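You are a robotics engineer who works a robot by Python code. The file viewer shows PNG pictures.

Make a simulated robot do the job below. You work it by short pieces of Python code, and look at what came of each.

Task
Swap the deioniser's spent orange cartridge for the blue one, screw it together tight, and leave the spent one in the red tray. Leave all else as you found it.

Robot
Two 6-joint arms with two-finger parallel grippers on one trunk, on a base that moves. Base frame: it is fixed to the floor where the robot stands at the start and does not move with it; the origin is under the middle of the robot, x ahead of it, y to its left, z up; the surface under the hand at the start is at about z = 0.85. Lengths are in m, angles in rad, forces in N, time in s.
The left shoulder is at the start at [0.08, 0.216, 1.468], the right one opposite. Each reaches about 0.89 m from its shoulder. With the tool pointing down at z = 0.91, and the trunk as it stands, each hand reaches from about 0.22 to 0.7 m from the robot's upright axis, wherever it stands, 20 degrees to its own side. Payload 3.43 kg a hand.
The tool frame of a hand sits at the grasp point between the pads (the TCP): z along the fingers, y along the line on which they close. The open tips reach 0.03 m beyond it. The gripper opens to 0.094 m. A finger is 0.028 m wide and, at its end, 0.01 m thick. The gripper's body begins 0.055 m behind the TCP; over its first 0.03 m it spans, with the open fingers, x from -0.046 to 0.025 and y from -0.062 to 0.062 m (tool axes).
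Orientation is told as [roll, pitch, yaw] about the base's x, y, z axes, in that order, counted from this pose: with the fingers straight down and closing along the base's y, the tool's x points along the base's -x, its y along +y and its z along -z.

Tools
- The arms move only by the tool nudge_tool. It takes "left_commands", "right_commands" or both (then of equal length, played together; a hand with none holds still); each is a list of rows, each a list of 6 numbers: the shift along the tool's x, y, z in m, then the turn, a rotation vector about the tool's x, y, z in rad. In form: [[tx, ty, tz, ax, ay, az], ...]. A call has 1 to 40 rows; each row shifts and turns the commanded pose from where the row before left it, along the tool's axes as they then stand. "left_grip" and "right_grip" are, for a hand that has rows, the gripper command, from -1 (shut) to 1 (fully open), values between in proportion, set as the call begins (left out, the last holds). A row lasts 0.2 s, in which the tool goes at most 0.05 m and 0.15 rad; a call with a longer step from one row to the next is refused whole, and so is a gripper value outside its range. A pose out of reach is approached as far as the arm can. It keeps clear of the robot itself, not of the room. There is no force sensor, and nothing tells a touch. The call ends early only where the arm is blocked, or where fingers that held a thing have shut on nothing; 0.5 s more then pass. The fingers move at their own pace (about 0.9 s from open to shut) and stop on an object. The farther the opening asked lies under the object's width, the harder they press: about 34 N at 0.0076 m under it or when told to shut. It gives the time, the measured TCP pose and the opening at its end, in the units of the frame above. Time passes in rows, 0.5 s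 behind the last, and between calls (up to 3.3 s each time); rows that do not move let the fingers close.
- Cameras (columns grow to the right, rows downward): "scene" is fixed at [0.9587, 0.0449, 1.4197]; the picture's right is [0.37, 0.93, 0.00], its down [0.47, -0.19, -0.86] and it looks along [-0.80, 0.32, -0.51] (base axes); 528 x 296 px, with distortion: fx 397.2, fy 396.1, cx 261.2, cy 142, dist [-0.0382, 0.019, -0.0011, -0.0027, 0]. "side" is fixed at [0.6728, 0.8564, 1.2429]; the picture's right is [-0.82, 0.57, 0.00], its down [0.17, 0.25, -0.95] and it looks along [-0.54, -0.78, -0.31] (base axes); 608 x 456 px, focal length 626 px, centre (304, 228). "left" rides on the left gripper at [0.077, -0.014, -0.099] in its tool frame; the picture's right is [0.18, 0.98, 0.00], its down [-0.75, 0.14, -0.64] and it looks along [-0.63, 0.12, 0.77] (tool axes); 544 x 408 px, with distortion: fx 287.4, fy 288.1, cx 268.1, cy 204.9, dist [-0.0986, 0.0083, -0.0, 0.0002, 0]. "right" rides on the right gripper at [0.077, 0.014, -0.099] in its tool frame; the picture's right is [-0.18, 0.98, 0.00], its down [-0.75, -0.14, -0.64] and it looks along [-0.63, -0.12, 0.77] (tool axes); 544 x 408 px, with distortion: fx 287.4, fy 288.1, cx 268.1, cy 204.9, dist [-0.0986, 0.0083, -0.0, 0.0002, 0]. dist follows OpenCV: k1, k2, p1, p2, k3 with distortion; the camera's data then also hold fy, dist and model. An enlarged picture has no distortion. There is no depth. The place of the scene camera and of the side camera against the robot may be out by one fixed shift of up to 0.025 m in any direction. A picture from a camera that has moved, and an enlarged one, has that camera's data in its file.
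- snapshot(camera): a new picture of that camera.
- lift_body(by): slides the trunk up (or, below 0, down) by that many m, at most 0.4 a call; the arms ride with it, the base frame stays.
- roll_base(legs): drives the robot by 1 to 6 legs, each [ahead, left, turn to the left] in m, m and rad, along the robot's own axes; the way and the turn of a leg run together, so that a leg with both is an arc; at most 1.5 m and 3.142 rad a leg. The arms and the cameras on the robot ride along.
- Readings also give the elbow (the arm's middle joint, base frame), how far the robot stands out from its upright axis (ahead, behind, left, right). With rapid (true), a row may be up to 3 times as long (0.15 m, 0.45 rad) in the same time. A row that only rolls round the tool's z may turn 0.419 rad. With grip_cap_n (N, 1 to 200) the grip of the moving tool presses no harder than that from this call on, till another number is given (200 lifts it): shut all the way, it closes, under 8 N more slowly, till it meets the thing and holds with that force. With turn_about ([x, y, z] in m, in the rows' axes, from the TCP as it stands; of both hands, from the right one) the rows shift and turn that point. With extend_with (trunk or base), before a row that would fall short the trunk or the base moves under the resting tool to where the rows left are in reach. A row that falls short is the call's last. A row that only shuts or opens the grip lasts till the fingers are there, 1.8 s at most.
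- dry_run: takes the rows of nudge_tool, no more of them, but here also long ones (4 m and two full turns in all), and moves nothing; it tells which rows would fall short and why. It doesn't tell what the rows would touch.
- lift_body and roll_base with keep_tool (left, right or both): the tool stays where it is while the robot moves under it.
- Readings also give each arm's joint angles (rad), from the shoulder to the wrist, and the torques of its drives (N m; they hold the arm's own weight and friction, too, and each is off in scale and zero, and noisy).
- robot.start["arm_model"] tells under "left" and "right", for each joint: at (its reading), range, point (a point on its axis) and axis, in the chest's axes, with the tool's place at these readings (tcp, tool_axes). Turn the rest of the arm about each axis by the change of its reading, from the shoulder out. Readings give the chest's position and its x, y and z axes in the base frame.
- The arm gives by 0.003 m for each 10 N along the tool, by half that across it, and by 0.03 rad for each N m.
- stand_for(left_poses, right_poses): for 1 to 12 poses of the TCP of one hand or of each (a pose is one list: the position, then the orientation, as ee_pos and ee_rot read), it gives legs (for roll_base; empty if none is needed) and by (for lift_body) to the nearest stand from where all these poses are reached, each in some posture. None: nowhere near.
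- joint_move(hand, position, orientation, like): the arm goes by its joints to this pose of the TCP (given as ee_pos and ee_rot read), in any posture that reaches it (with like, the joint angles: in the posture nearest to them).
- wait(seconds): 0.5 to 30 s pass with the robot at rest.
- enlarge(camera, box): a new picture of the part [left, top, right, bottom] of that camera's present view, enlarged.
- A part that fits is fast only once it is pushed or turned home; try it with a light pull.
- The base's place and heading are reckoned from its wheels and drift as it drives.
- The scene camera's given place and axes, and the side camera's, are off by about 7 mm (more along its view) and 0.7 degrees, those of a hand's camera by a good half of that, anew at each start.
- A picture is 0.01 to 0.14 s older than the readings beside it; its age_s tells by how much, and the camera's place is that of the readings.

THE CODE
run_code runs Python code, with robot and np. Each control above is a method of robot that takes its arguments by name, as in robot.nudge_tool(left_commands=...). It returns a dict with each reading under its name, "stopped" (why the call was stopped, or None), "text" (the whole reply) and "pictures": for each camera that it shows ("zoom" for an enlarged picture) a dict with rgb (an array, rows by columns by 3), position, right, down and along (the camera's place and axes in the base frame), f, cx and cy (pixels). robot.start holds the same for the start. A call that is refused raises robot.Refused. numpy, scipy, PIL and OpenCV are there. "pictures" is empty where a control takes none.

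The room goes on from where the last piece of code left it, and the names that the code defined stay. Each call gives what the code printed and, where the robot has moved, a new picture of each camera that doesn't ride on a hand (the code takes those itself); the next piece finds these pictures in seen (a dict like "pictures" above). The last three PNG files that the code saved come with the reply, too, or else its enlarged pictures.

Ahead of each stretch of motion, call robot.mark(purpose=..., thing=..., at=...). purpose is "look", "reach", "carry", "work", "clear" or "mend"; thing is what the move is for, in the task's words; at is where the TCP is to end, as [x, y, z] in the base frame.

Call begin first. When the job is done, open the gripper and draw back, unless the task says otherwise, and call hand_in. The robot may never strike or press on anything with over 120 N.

Request:
begin()

```text
The code runs in /workdir/runs/start0.
t: 0.0
left_ee_pos: [0.3029, 0.4618, 0.9992]
left_ee_rot: [0.0, 0.0, 0.0]
left_grip_width: 0.0943
left_joint angles: [0.836, -0.024, 0.0, 2.032, 0.0, -2.005, -0.836]
left_joint torques: [-0.3, 5.27, -0.28, 5.71, -0.03, 0.16, 0.05]
left_elbow: [0.1014, 0.2354, 1.1058]
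right_ee_pos: [0.5297, 0.0481, 1.0638]
right_ee_rot: [0.001, 0.0, 0.001]
right_grip_width: 0.094
right_joint angles: [-0.529, 0.531, 0.0, 1.459, 0.0, -1.99, 0.529]
right_joint torques: [-0.63, 17.79, -0.23, 6.48, -0.04, -0.08, 0.07]
right_elbow: [0.263, -0.1076, 1.1735]
trunk travel left (down, up): [-0.799, 0.041]
robot x, y, heading: [0.0014, -0.0015, -0.003]
stands out: [0.583, 0.332, 0.524, 0.311]
chest position: [0.0, 0.0003, 1.4677]
chest axes: [[1.0, 0.0, -0.0002], [0.0, 1.0, -0.0001], [0.0002, 0.0001, 1.0]]
at 0 s; pictures: scene, side
```

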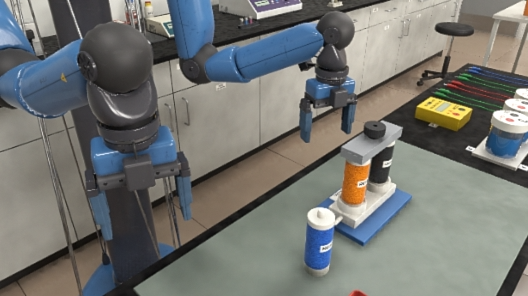

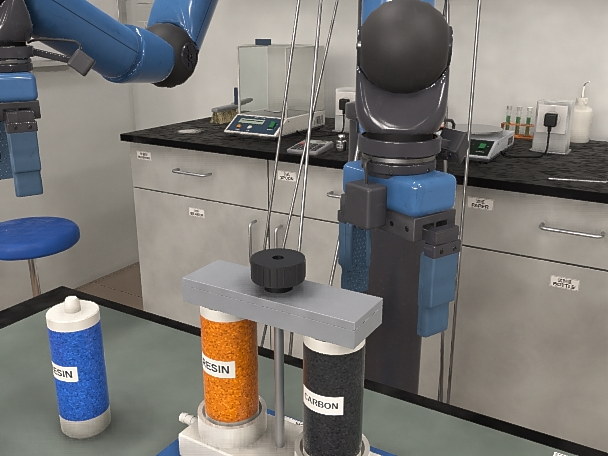

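```python
from PIL import Image
import cv2
print(robot.start.keys())
def save(p,name,scale=1):
    im=Image.fromarray(p['rgb'].astype(np.uint8))
    if scale!=1: im=im.resize((int(im.width*scale),int(im.height*scale)),Image.LANCZOS)
    im.save(name)
for k,p in robot.start['pictures'].items():
    print(k,{a:b for a,b in p.items() if a!='rgb'})
L0=robot.snapshot(camera='left')['pictures']['left']
R0=robot.snapshot(camera='right')['pictures']['right']
for p in (L0,R0): print({a:b for a,b in p.items() if a!='rgb'})
save(L0,'L0.png',2);save(R0,'R0.png',2)
save(robot.start['pictures']['scene'],'S0.png',2.5)
print(robot.start['arm_model'])
```

```text
dict_keys(['stopped', 'text', 't', 'left_ee_pos', 'left_ee_rot', 'left_grip_width', 'left_joint angles', 'left_joint torques', 'left_elbow', 'right_ee_pos', 'right_ee_rot', 'right_grip_width', 'right_joint angles', 'right_joint torques', 'right_elbow', 'trunk travel left (down, up)', 'robot x, y, heading', 'stands out', 'chest position', 'chest axes', 'pictures', 'arm_model'])
scene {'position': array([0.9587, 0.0449, 1.4197]), 'right': array([0.3693, 0.9293, 0.    ]), 'down': array([ 0.4714, -0.1874, -0.8618]), 'along': array([-0.8009,  0.3183, -0.5073]), 'f': 397.2, 'cx': 261.2, 'cy': 142.0, 'fy': 396.1, 'dist': array([-0.0382,  0.019 , -0.0011, -0.0027,  0.    ]), 'model': 'radial', 'age_s': 0.127}
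right {'position': array([0.4518, 0.0623, 1.1644]), 'right': array([ 1.823e-01,  9.832e-01, -7.000e-04]), 'down': array([ 0.7544, -0.1395,  0.6415]), 'along': array([ 0.6306, -0.1175, -0.7672]), 'f': 287.4, 'cx': 268.1, 'cy': 204.9, 'fy': 288.1, 'dist': array([-0.0986,  0.0083, -0.    ,  0.0002,  0.    ]), 'model': 'radial', 'age_s': 0.139}
left {'position': array([0.2253, 0.4477, 1.1   ]), 'right': array([-1.833e-01,  9.831e-01, -5.000e-04]), 'down': array([0.7525, 0.1406, 0.6434]), 'along': array([ 0.6325,  0.1175, -0.7656]), 'f': 287.4, 'cx': 268.1, 'cy': 204.9, 'fy': 288.1, 'dist': array([-0.0986,  0.0083, -0.    ,  0.0002,  0.    ]), 'model': 'radial', 'age_s': 0.121}
side {'position': array([0.6728, 0.8564, 1.2429]), 'right': array([-0.8212,  0.5706,  0.    ]), 'down': array([ 0.1749,  0.2517, -0.9519]), 'along': array([-0.5431, -0.7817, -0.3065]), 'f': 626.4, 'cx': 304.0, 'cy': 228.0, 'age_s': 0.117}
{'position': array([0.2253, 0.4477, 1.1   ]), 'right': array([-1.833e-01,  9.831e-01, -5.000e-04]), 'down': array([0.7525, 0.1406, 0.6434]), 'along': array([ 0.6325,  0.1175, -0.7656]), 'f': 287.4, 'cx': 268.1, 'cy': 204.9, 'fy': 288.1, 'dist': array([-0.0986,  0.0083, -0.    ,  0.0002,  0.    ]), 'model': 'radial', 'age_s': 0.121}
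{'position': array([0.4518, 0.0623, 1.1644]), 'right': array([ 1.823e-01,  9.832e-01, -7.000e-04]), 'down': array([ 0.7544, -0.1395,  0.6415]), 'along': array([ 0.6306, -0.1175, -0.7672]), 'f': 287.4, 'cx': 268.1, 'cy': 204.9, 'fy': 288.1, 'dist': array([-0.0986,  0.0083, -0.    ,  0.0002,  0.    ]), 'model': 'radial', 'age_s': 0.139}
{'left': {'at': [0.83584, -0.02496, 0.0, 2.03087, -0.00017, -2.00591, -0.83619], 'range': [[-1.8675, 1.8675], [-1.15192, 2.16421], [0.0, 0.0], [0.03491, 2.56563], [-2.86234, 2.86234], [-2.00713, 2.00713], [-3.00197, 3.00197]], 'point': [[0.0797, 0.2155, 0.1021], [0.0797, 0.2155, 0.0002], [0.0779, 0.2135, -0.1085], [0.0985, 0.2363, -0.363], [0.1708, 0.3162, -0.3537], [0.3021, 0.4614, -0.2626], [0.3021, 0.4615, -0.3326]], 'axis': [[-0.0002, -0.0001, 1.0], [0.7419, -0.6705, 0.0001], [0.0, 0.0, 0.0], [0.7419, -0.6705, 0.0001], [-0.608, -0.6727, -0.4217], [0.7419, -0.6705, -0.0001], [-0.0001, -0.0002, 1.0]], 'slides': [False, False, False, False, False, False, False], 'tcp': [0.3021, 0.4615, -0.4676], 'tool_axes': [[-1.0, 0.0003, -0.0001], [0.0003, 1.0, 0.0002], [0.0001, 0.0002, -1.0]]}, 'right': {'at': [-0.52866, 0.5311, 0.0, 1.45892, 0.0, -1.99002, 0.52866], 'range': [[-1.8675, 1.8675], [-1.15192, 2.16421], [0.0, 0.0], [0.03491, 2.56563], [-2.86234, 2.86234], [-2.00713, 2.00713], [-3.00197, 3.00197]], 'point': [[0.0797, -0.2158, 0.1021], [0.0797, -0.2158, 0.0002], [0.1273, -0.188, -0.0935], [0.2658, -0.1071, -0.2935], [0.359, -0.0526, -0.2859], [0.5293, 0.0468, -0.198], [0.5293, 0.0468, -0.268]], 'axis': [[0.0002, 0.0001, -1.0], [0.5044, -0.8635, 0.0], [0.0, 0.0, 0.0], [0.5044, -0.8635, 0.0], [0.7886, 0.4606, 0.4073], [0.5043, -0.8635, 0.0001], [0.0002, 0.0, -1.0]], 'slides': [False, False, False, False, False, False, False], 'tcp': [0.5293, 0.0468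, -0.403], 'tool_axes': [[-1.0, 0.0, -0.0002], [0.0, 1.0, 0.0], [0.0002, 0.0, -1.0]]}}
at 0 s; pictures: L0.png, R0.png, S0.png
```

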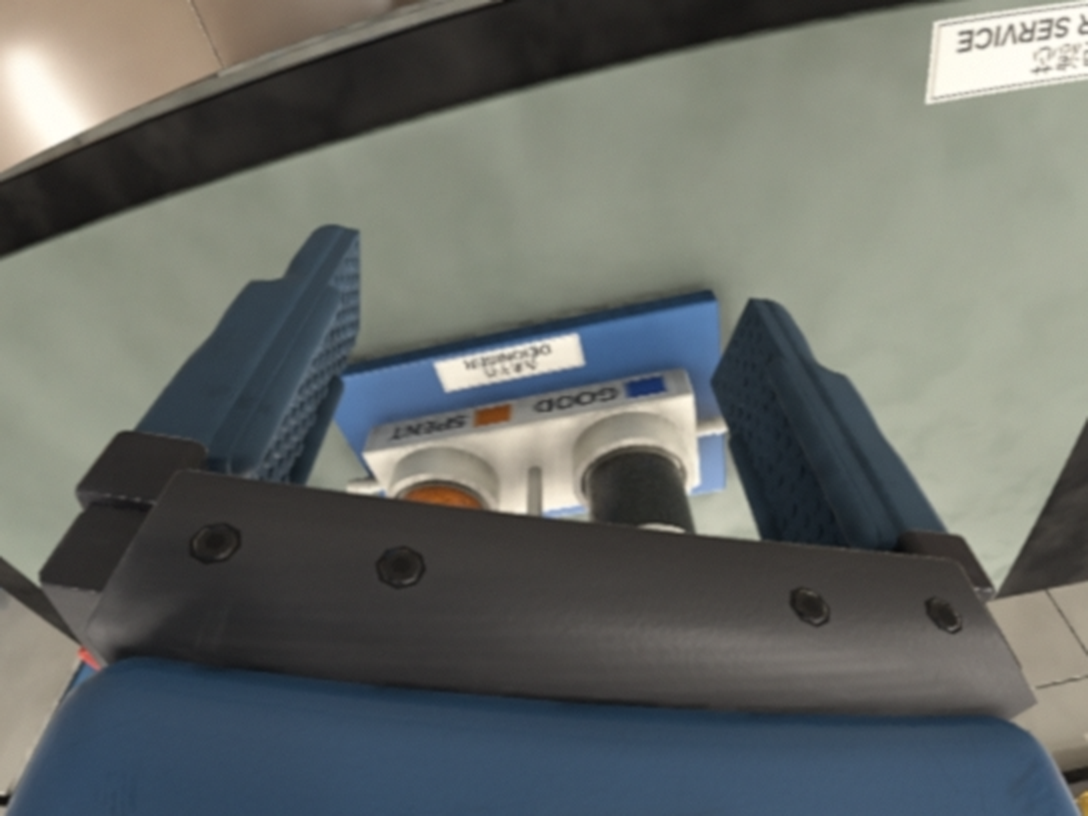

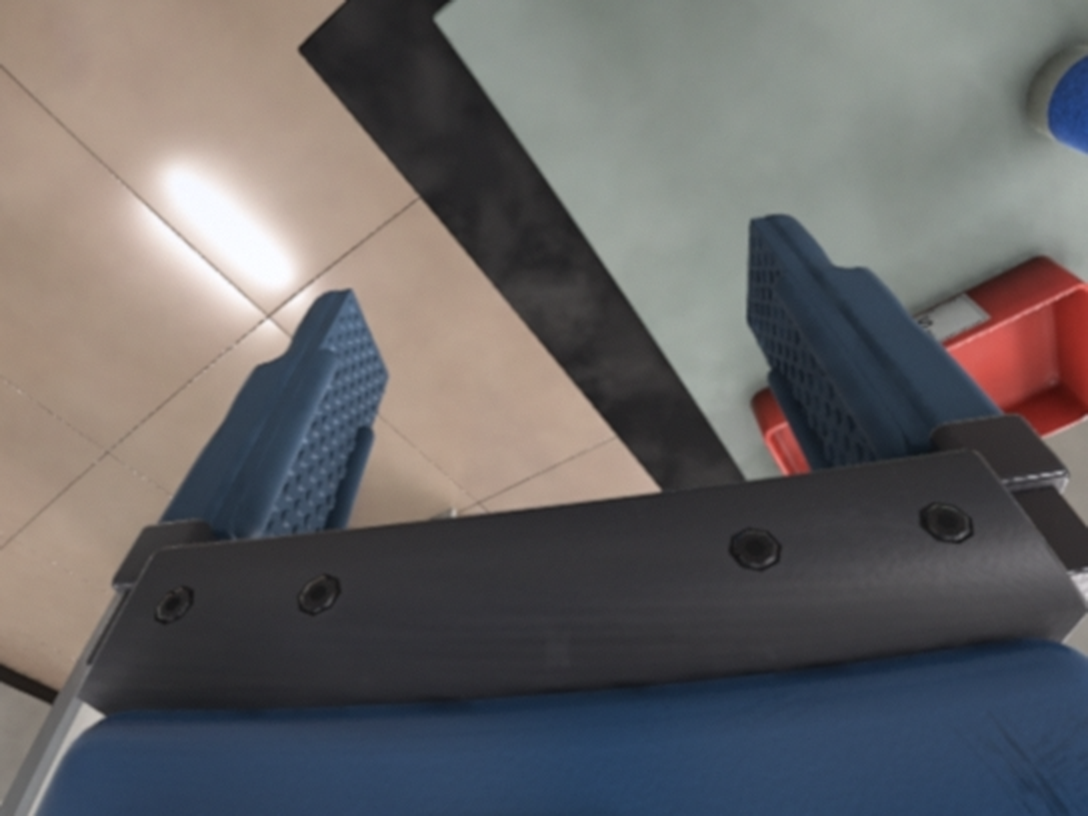

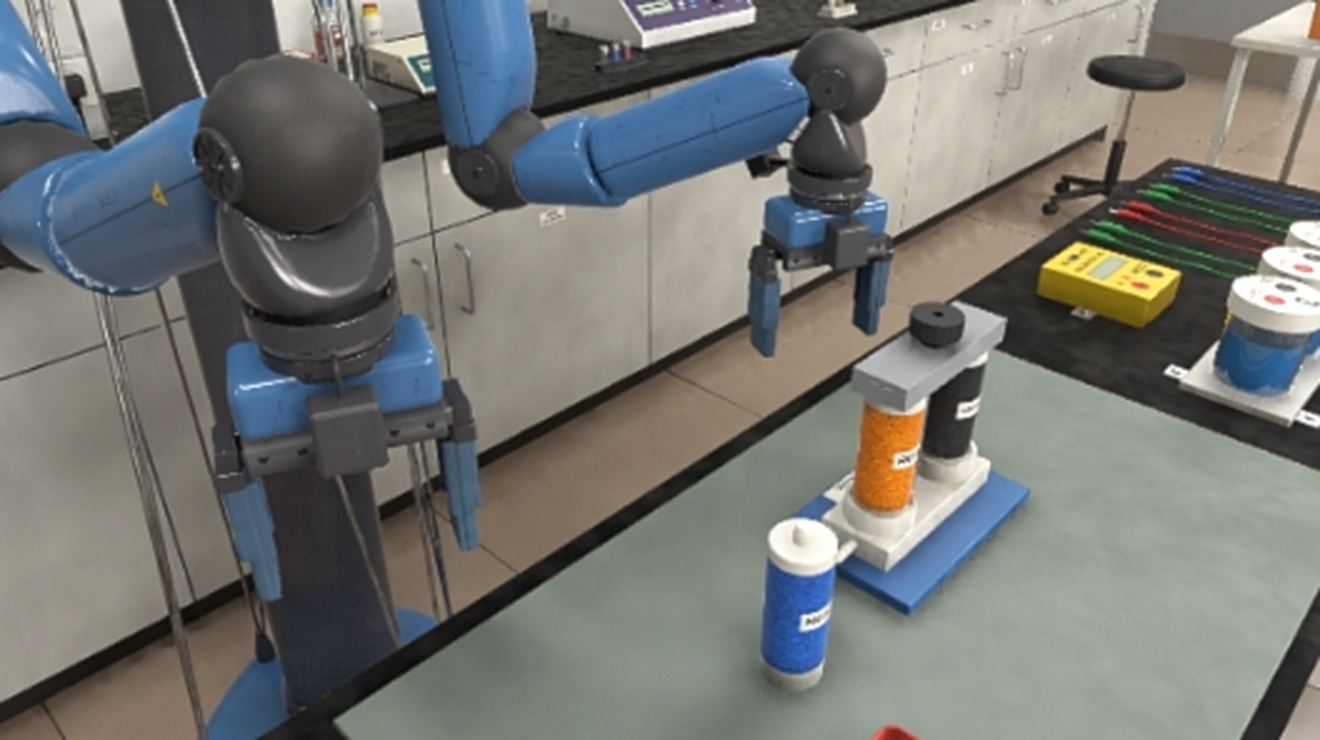

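```python
Z={}
def zoom(cam,box,name):
    p=robot.enlarge(camera=cam,box=box)['pictures']['zoom']
    Z[name]=p; save(p,name+'.png')
    print(name,p['rgb'].shape,{a:b for a,b in p.items() if a!='rgb'})
    return p
zoom('scene',[290,100,440,290],'zs1')
zoom('side',[160,230,400,456],'zd1')
zoom('side',[10,280,170,456],'zd2')
```

```text
zs1 (296, 528, 3) {'position': array([0.9587, 0.0449, 1.4197]), 'right': array([0.3693, 0.9293, 0.    ]), 'down': array([ 0.4714, -0.1874, -0.8618]), 'along': array([-0.8009,  0.3183, -0.5073]), 'f': 609.1, 'cx': 102.4, 'cy': 64.9, 'age_s': 0.127}
zd1 (456, 608, 3) {'position': array([0.6728, 0.8564, 1.2429]), 'right': array([-0.8212,  0.5706,  0.    ]), 'down': array([ 0.1749,  0.2517, -0.9519]), 'along': array([-0.5431, -0.7817, -0.3065]), 'f': 1263.9, 'cx': 352.4, 'cy': -4.0, 'age_s': 0.117}
zd2 (456, 608, 3) {'position': array([0.6728, 0.8564, 1.2429]), 'right': array([-0.8212,  0.5706,  0.    ]), 'down': array([ 0.1749,  0.2517, -0.9519]), 'along': array([-0.5431, -0.7817, -0.3065]), 'f': 1623.0, 'cx': 787.6, 'cy': -134.7, 'age_s': 0.117}
at 0 s; pictures: zs1.png, zd1.png, zd2.png
```

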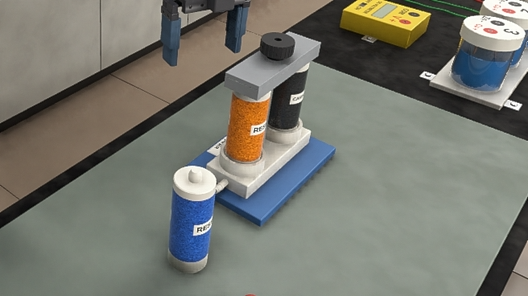

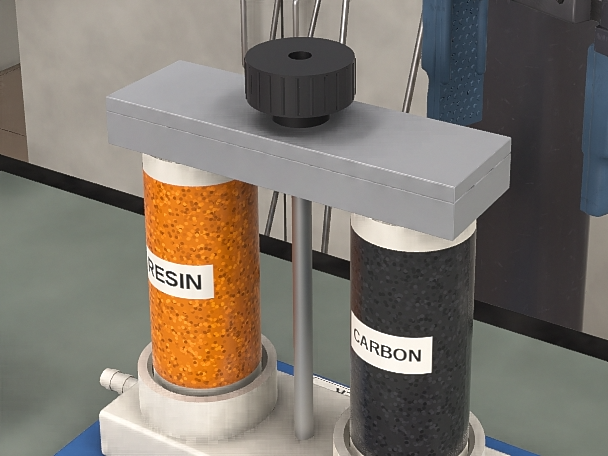

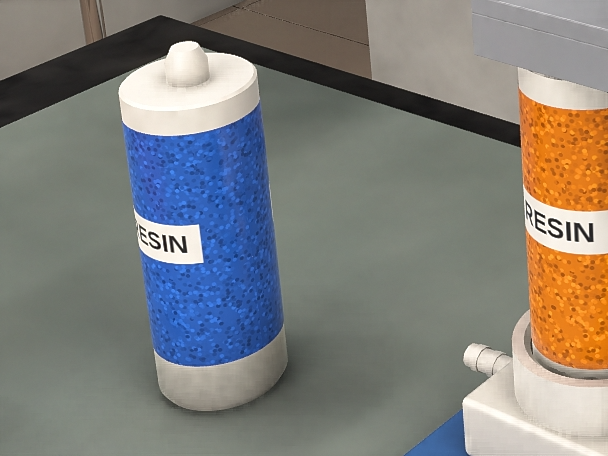

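```python
def zoom(cam,box,name,s=2):
    p=robot.enlarge(camera=cam,box=box)['pictures']['zoom']
    Z[name]=p; save(p,name+'.png',s)
    print(name,p['rgb'].shape,{a:b for a,b in p.items() if a in('f','cx','cy')})
    return p
zoom('scene',[325,115,415,170],'zs2')
zoom('scene',[310,175,425,248],'zs3')
zoom('side',[170,235,395,365],'zd3')
```

```text
zs2 (296, 528, 3) {'f': 2117.0, 'cx': -320.2, 'cy': 145.0}
zs3 (296, 528, 3) {'f': 1581.0, 'cx': -163.7, 'cy': -132.2}
zd3 (456, 608, 3) {'f': 1692.7, 'cx': 362.1, 'cy': 33.4}
at 0 s; pictures: zs2.png, zs3.png, zd3.png
```

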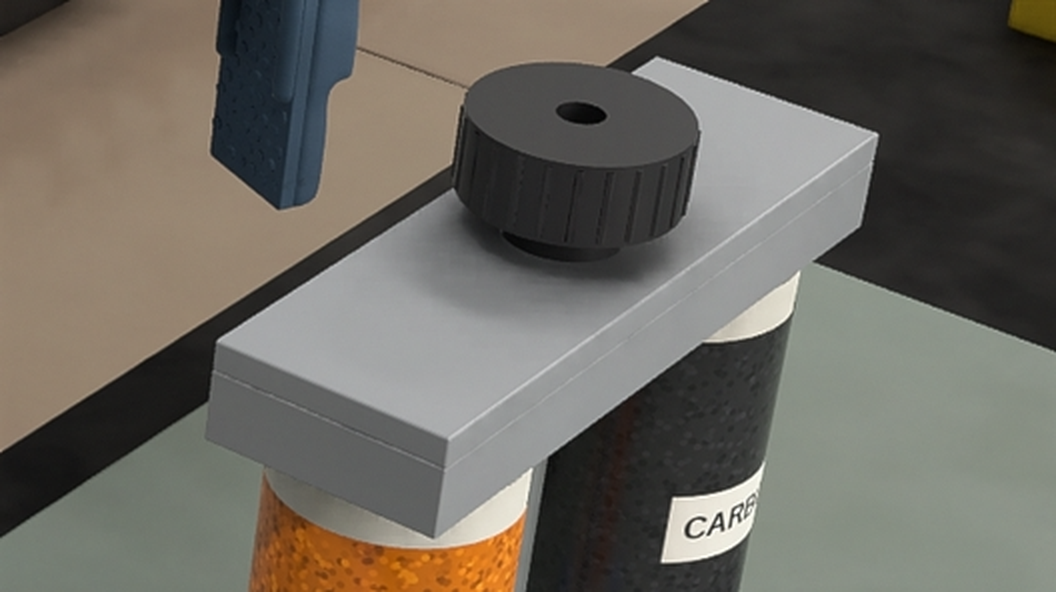

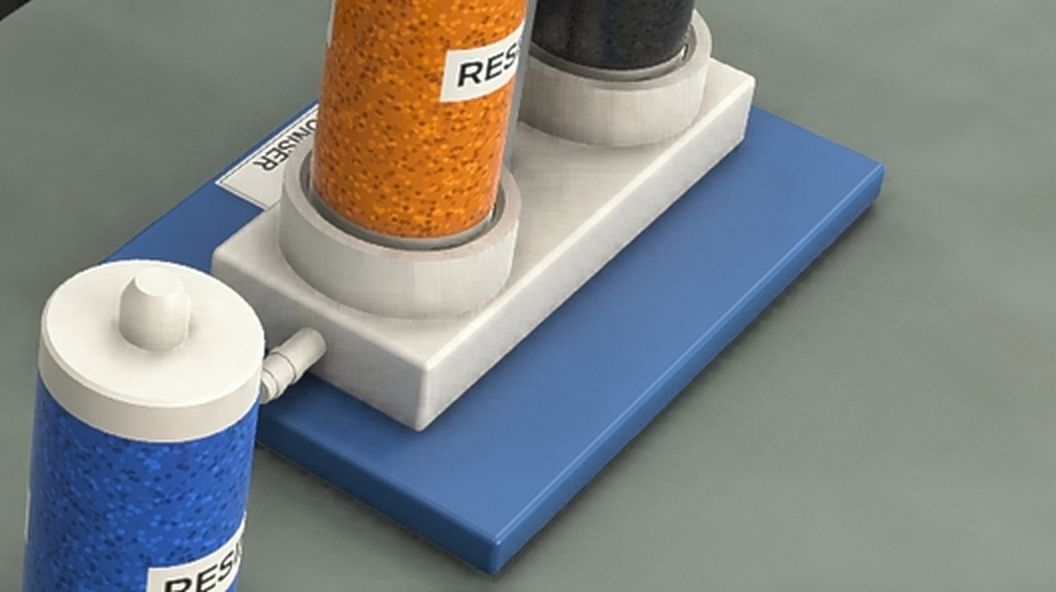

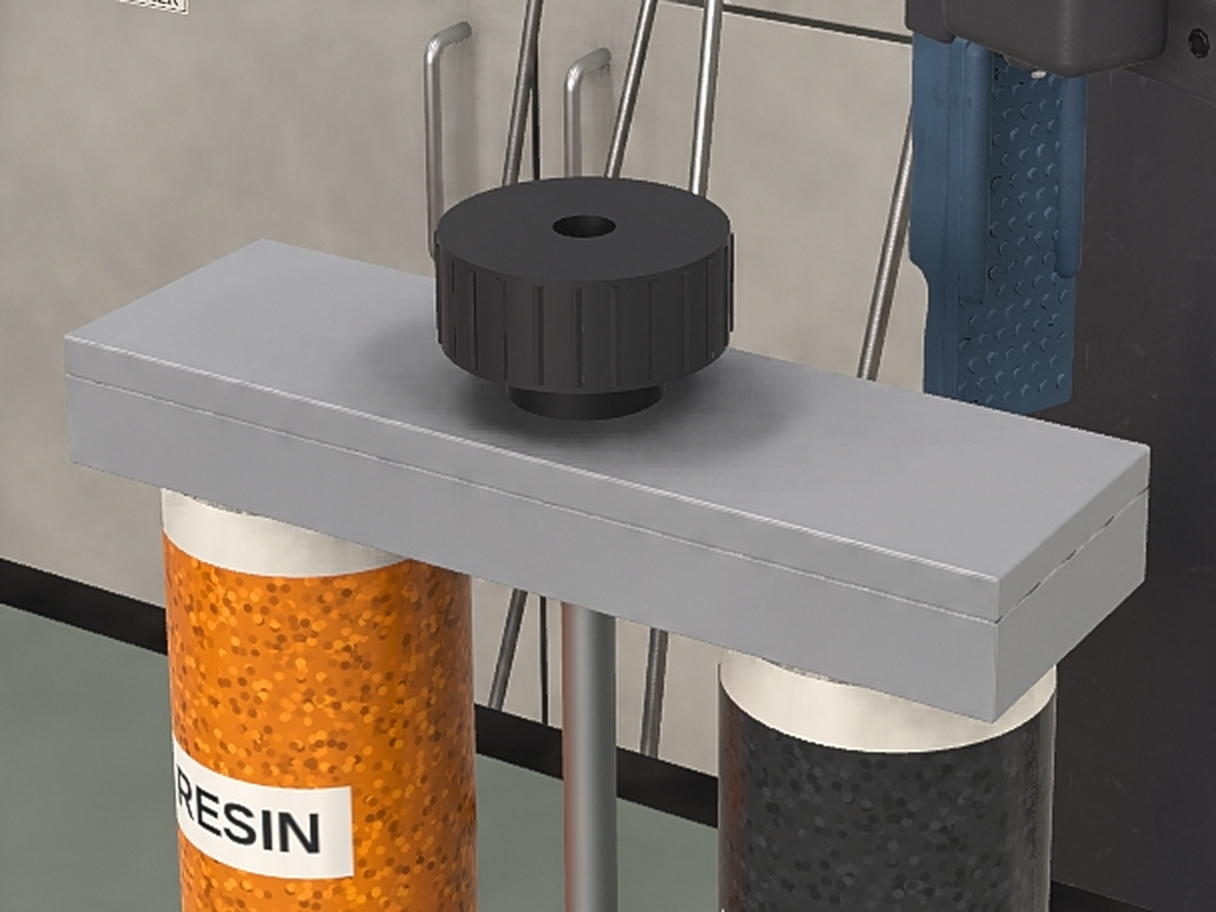

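```python
from scipy.spatial.transform import Rotation as Rot
from scipy.optimize import least_squares
np.set_printoptions(precision=4,suppress=True,linewidth=160)
def ray(p,u,v,s=1):
    u=(u+0.5)/s-0.5 if s!=1 else u; v=(v+0.5)/s-0.5 if s!=1 else v
    fy=p.get('fy',p['f'])
    if 'dist' in p and p['dist'] is not None:
        K=np.array([[p['f'],0,p['cx']],[0,fy,p['cy']],[0,0,1]])
        x,y=cv2.undistortPointsIter(np.array([[[u,v]]],float),K,np.array(p['dist']),None,None,(3,100,1e-9))[0,0]
    else: x=(u-p['cx'])/p['f']; y=(v-p['cy'])/fy
    d=p['along']+x*p['right']+y*p['down']
    return np.array(p['position']),d/np.linalg.norm(d)
def proj(p,X,s=1):
    X=np.atleast_2d(X)-p['position']
    c=np.stack([X@p['right'],X@p['down'],X@p['along']],1)
    fy=p.get('fy',p['f'])
    K=np.array([[p['f'],0,p['cx']],[0,fy,p['cy']],[0,0,1]])
    d=np.array(p['dist']) if 'dist' in p else np.zeros(5)
    uv=cv2.projectPoints(c,np.zeros(3),np.zeros(3),K,d)[0][:,0]
    return (uv+0.5)*s-0.5
def tri(*rays):
    A=np.zeros((3,3));b=np.zeros(3)
    for o,d in rays:
        M=np.eye(3)-np.outer(d,d);A+=M;b+=M@o
    X=np.linalg.solve(A,b)
    return X,[round(float(np.linalg.norm(np.cross(X-o,d))),4) for o,d in rays]
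def onz(r,z):
    o,d=r; return o+d*(z-o[2])/d[2]
pairs={'knobtop':((581,112),(584,226)),'c_near_orange(+x,-y)':((447,440),(65,336)),'c(-x,-y)':((217,341),(263,239)),'c(+x,+y)':((878,134),(999,580)),'c(-x,+y)':((657,57),(1150,446)),
'b(+x,-y)':((437,538),(72,461)),'b(+x,+y)':((861,225),(994,722))}
for k,(a,b) in pairs.items():
    print(k,*tri(ray(Z['zs2'],*a,2),ray(Z['zd3'],*b,2)))
zoom('scene',[285,90,375,148],'zs4')
zoom('side',[325,200,475,345],'zd4')
zoom('scene',[70,150,215,248],'zs5')
```

```text
knobtop [0.4355 0.4797 1.0756] [0.0007, 0.0007]
c_near_orange(+x,-y) [0.4883 0.4205 1.0524] [0.0003, 0.0003]
c(-x,-y) [0.4469 0.4028 1.0525] [0.0004, 0.0004]
c(+x,+y) [0.4237 0.5581 1.0496] [0.0006, 0.0006]
c(-x,+y) [0.3823 0.5396 1.0499] [0.0013, 0.0013]
b(+x,-y) [0.4886 0.4215 1.033 ] [0.0006, 0.0006]
b(+x,+y) [0.424  0.5584 1.0301] [0.0003, 0.0003]
zs4 (296, 528, 3) {'f': 2013.6, 'cx': -86.9, 'cy': 265.4}
zd4 (456, 608, 3) {'f': 1970.0, 'cx': 2.1, 'cy': 88.1}
zs5 (296, 528, 3) {'f': 1185.7, 'cx': 620.0, 'cy': -24.1}
at 0 s; pictures: zs4.png, zd4.png, zs5.png
```

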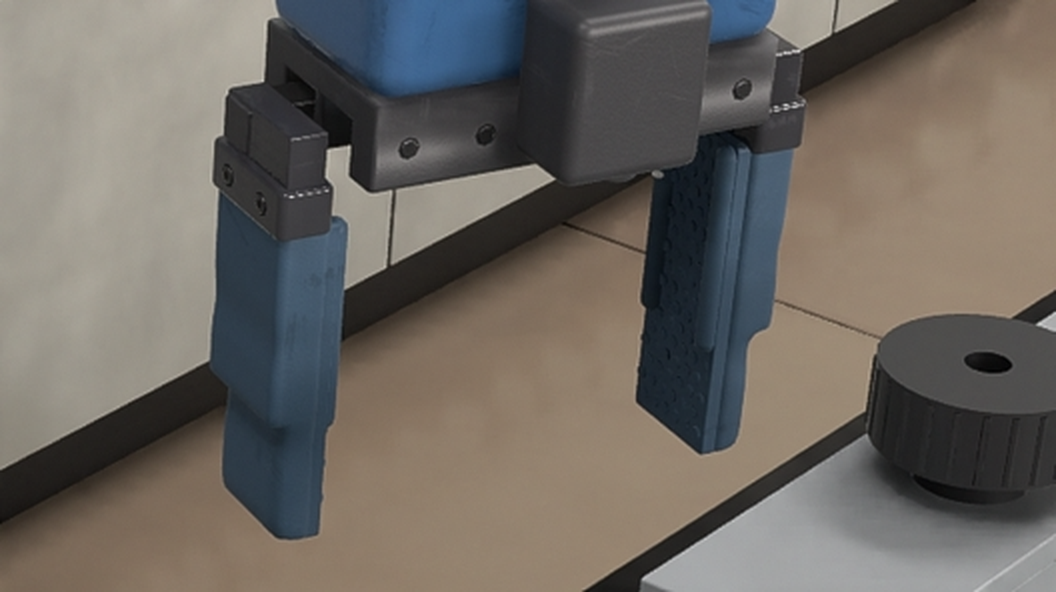

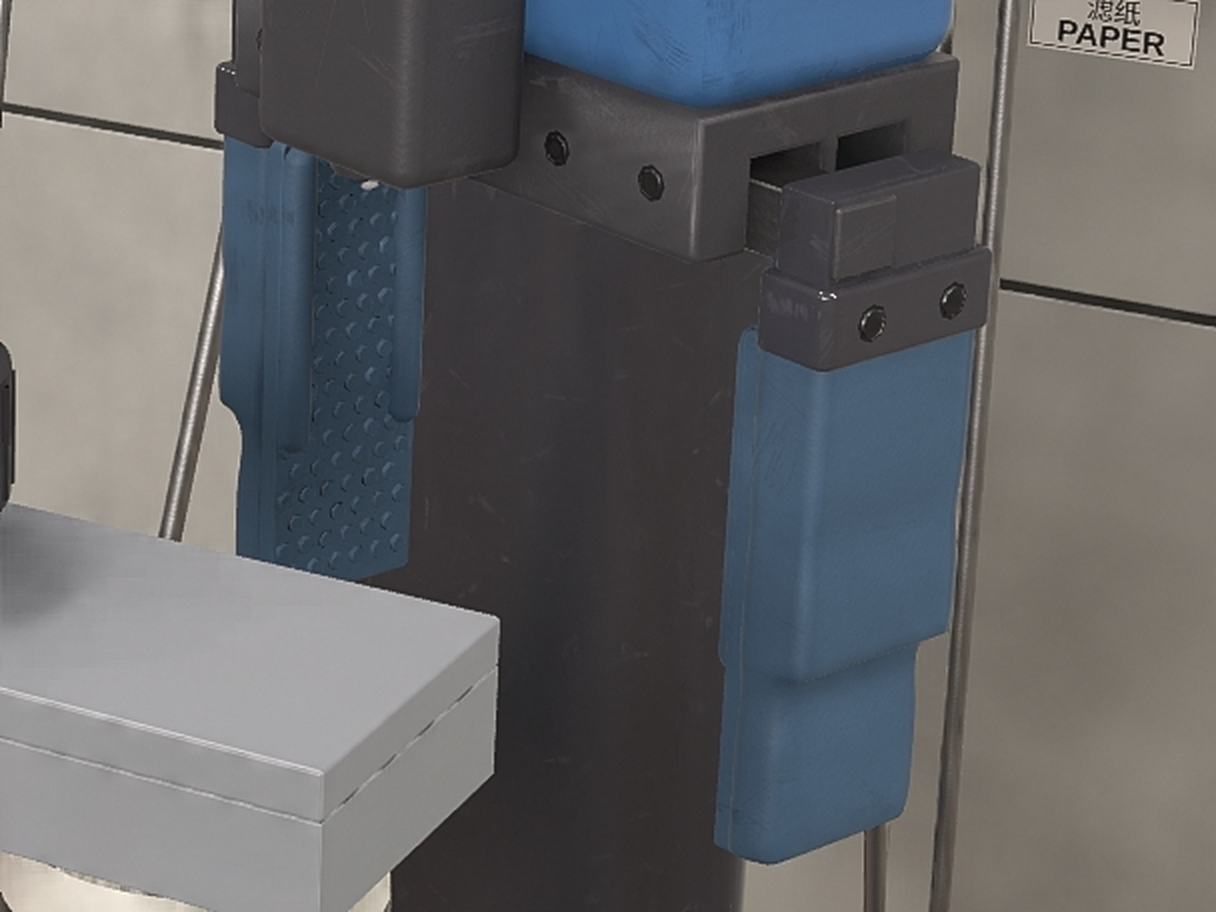

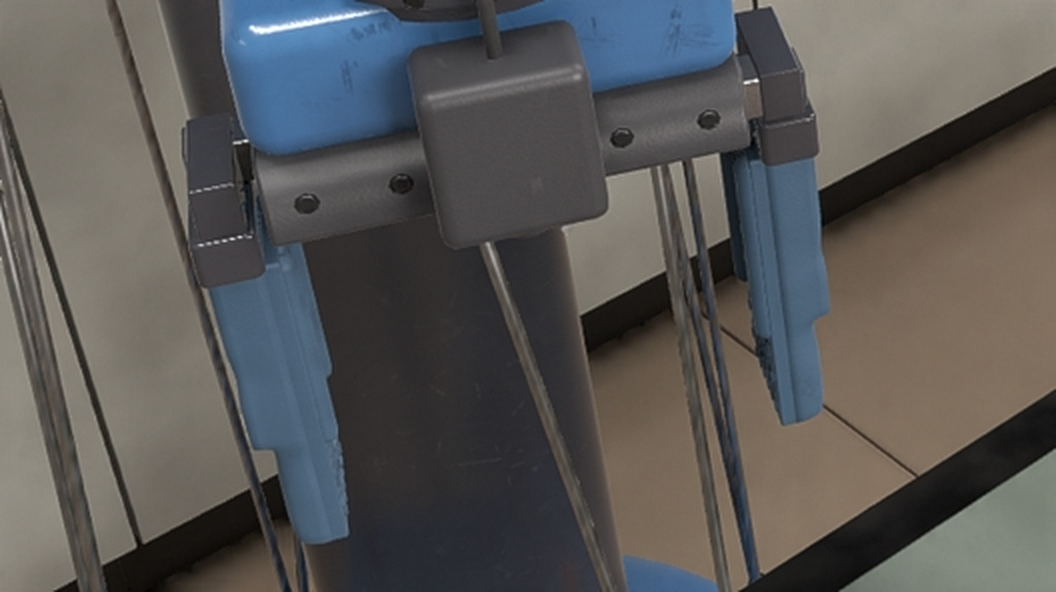

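```python
zoom('left',[160,130,380,280],'zl1')
zoom('side',[0,60,120,210],'zd5')
zoom('right',[360,0,544,245],'zr1')
print(tri(ray(Z['zs4'],702,452,2),ray(Z['zd4'],716,845,2)))
print(tri(ray(Z['zs4'],741,88,2),ray(Z['zd4'],651,183,2)))
```

```text
zl1 (410, 544, 3) {'f': 695.4, 'cx': 267.2, 'cy': 204.5}
zd5 (456, 608, 3) {'f': 1904.3, 'cx': 924.2, 'cy': 510.7}
zr1 (410, 544, 3) {'f': 405.8, 'cx': 74.7, 'cy': 346.5}
(array([0.3118, 0.5089, 0.9863]), [0.001, 0.001])
(array([0.3222, 0.4994, 1.081 ]), [0.0023, 0.0023])
at 0 s; pictures: zl1.png, zd5.png, zr1.png
```

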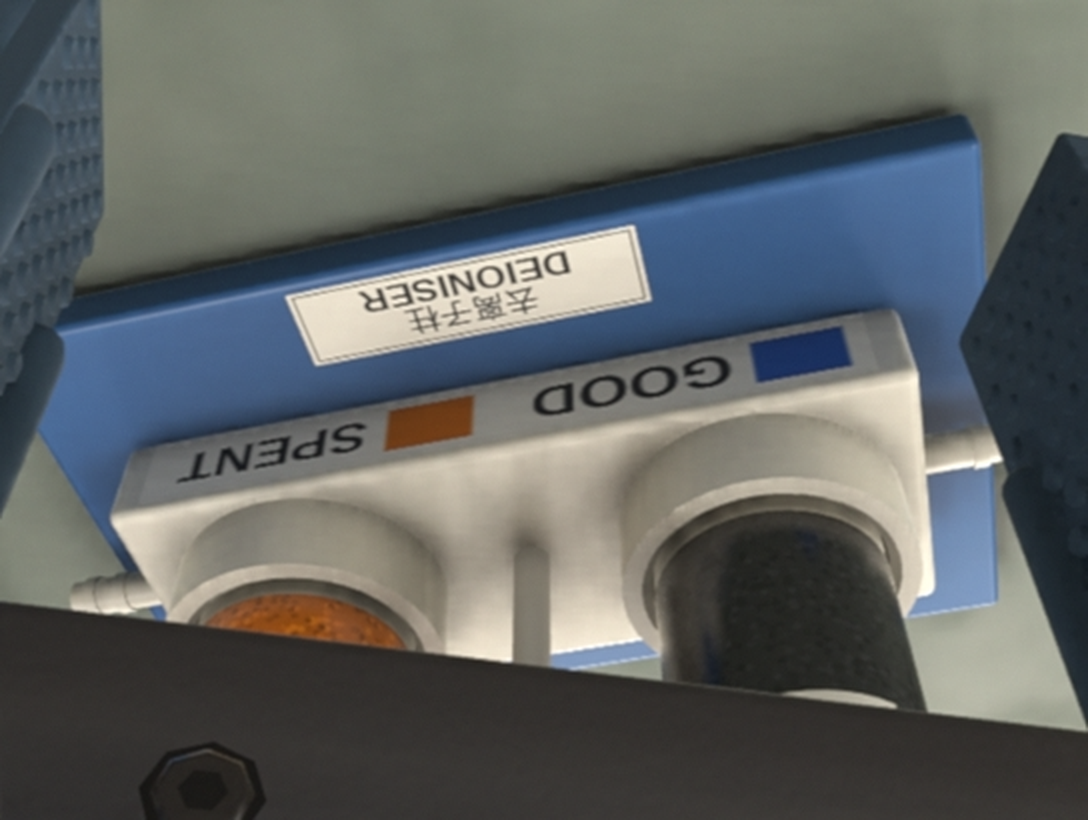

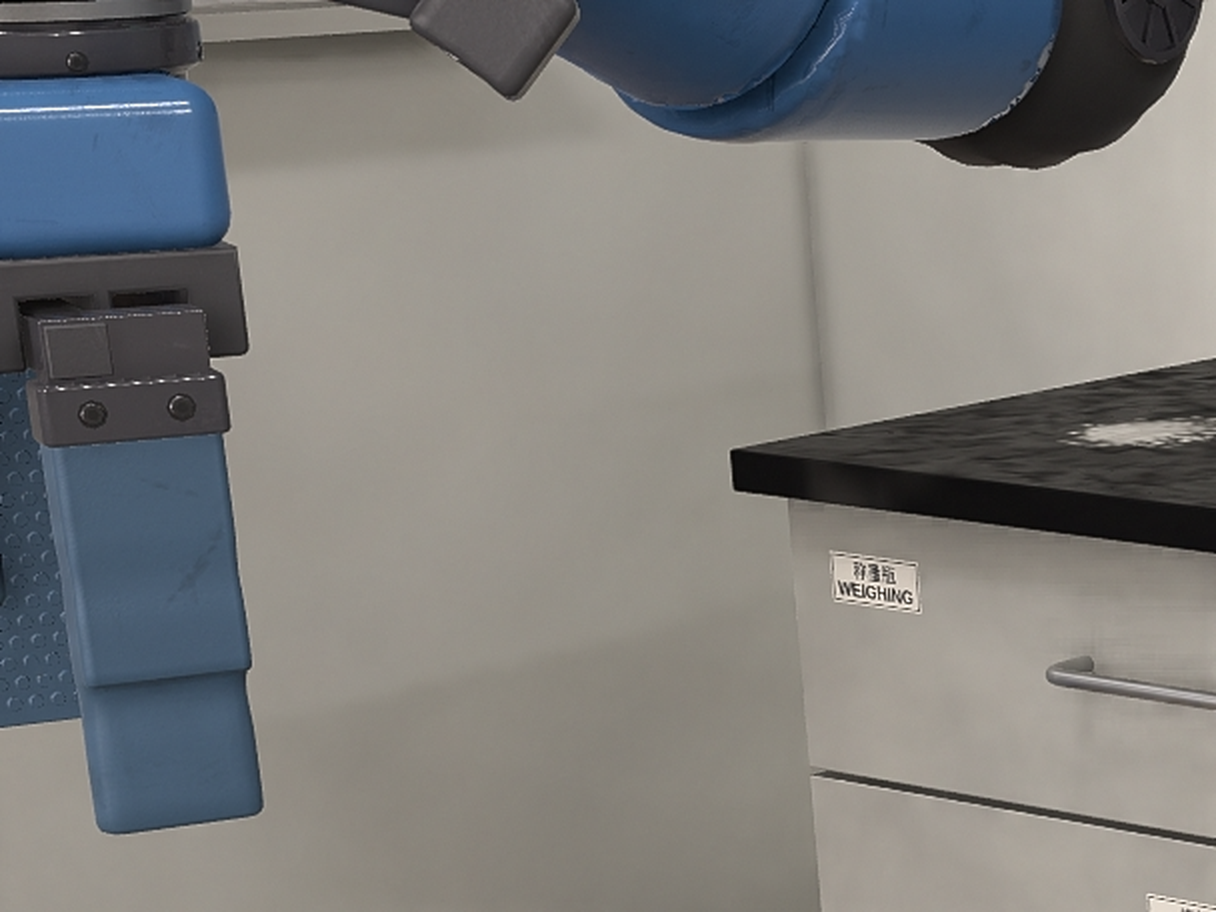

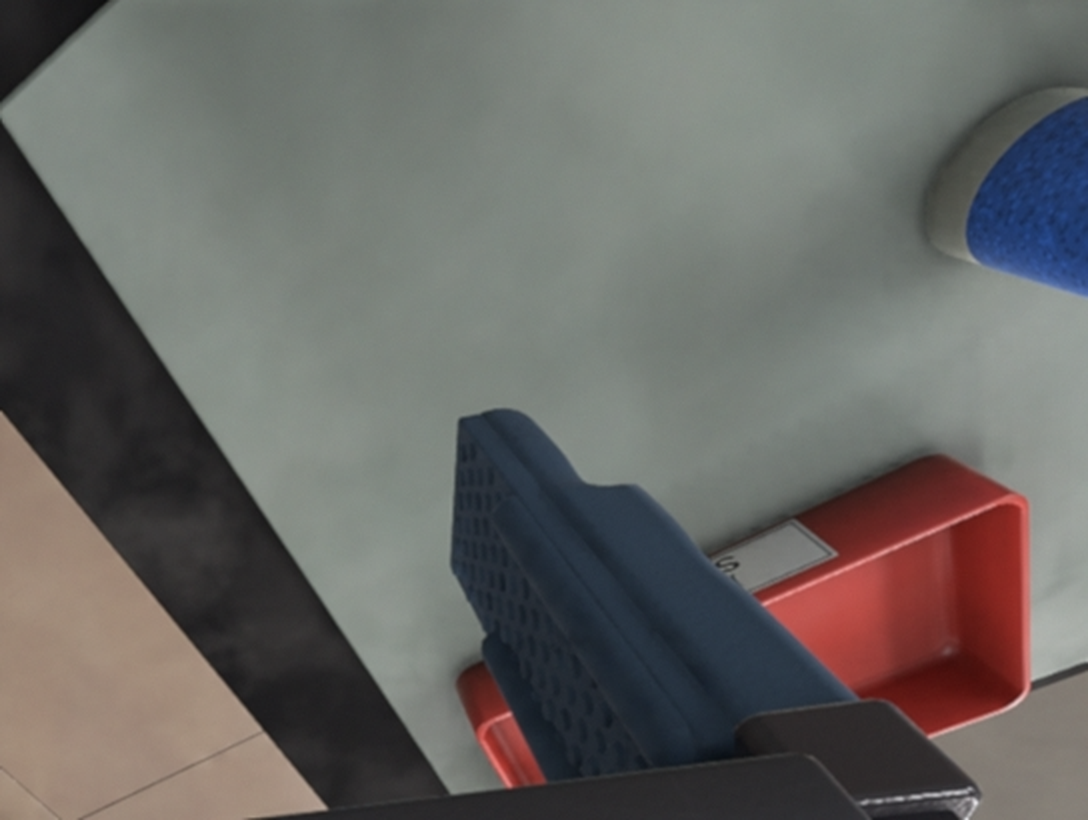

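```python
zoom('scene',[100,240,200,296],'zs6')
zoom('side',[0,270,110,350],'zd6')
zoom('scene',[280,200,440,296],'zs7')
```

```text
zs6 (296, 528, 3) {'f': 2050.1, 'cx': 840.9, 'cy': -509.1}
zd6 (456, 608, 3) {'f': 3462.4, 'cx': 1680.3, 'cy': -225.2}
zs7 (296, 528, 3) {'f': 1192.0, 'cx': -37.4, 'cy': -174.9}
at 0 s; pictures: zs6.png, zd6.png, zs7.png
```

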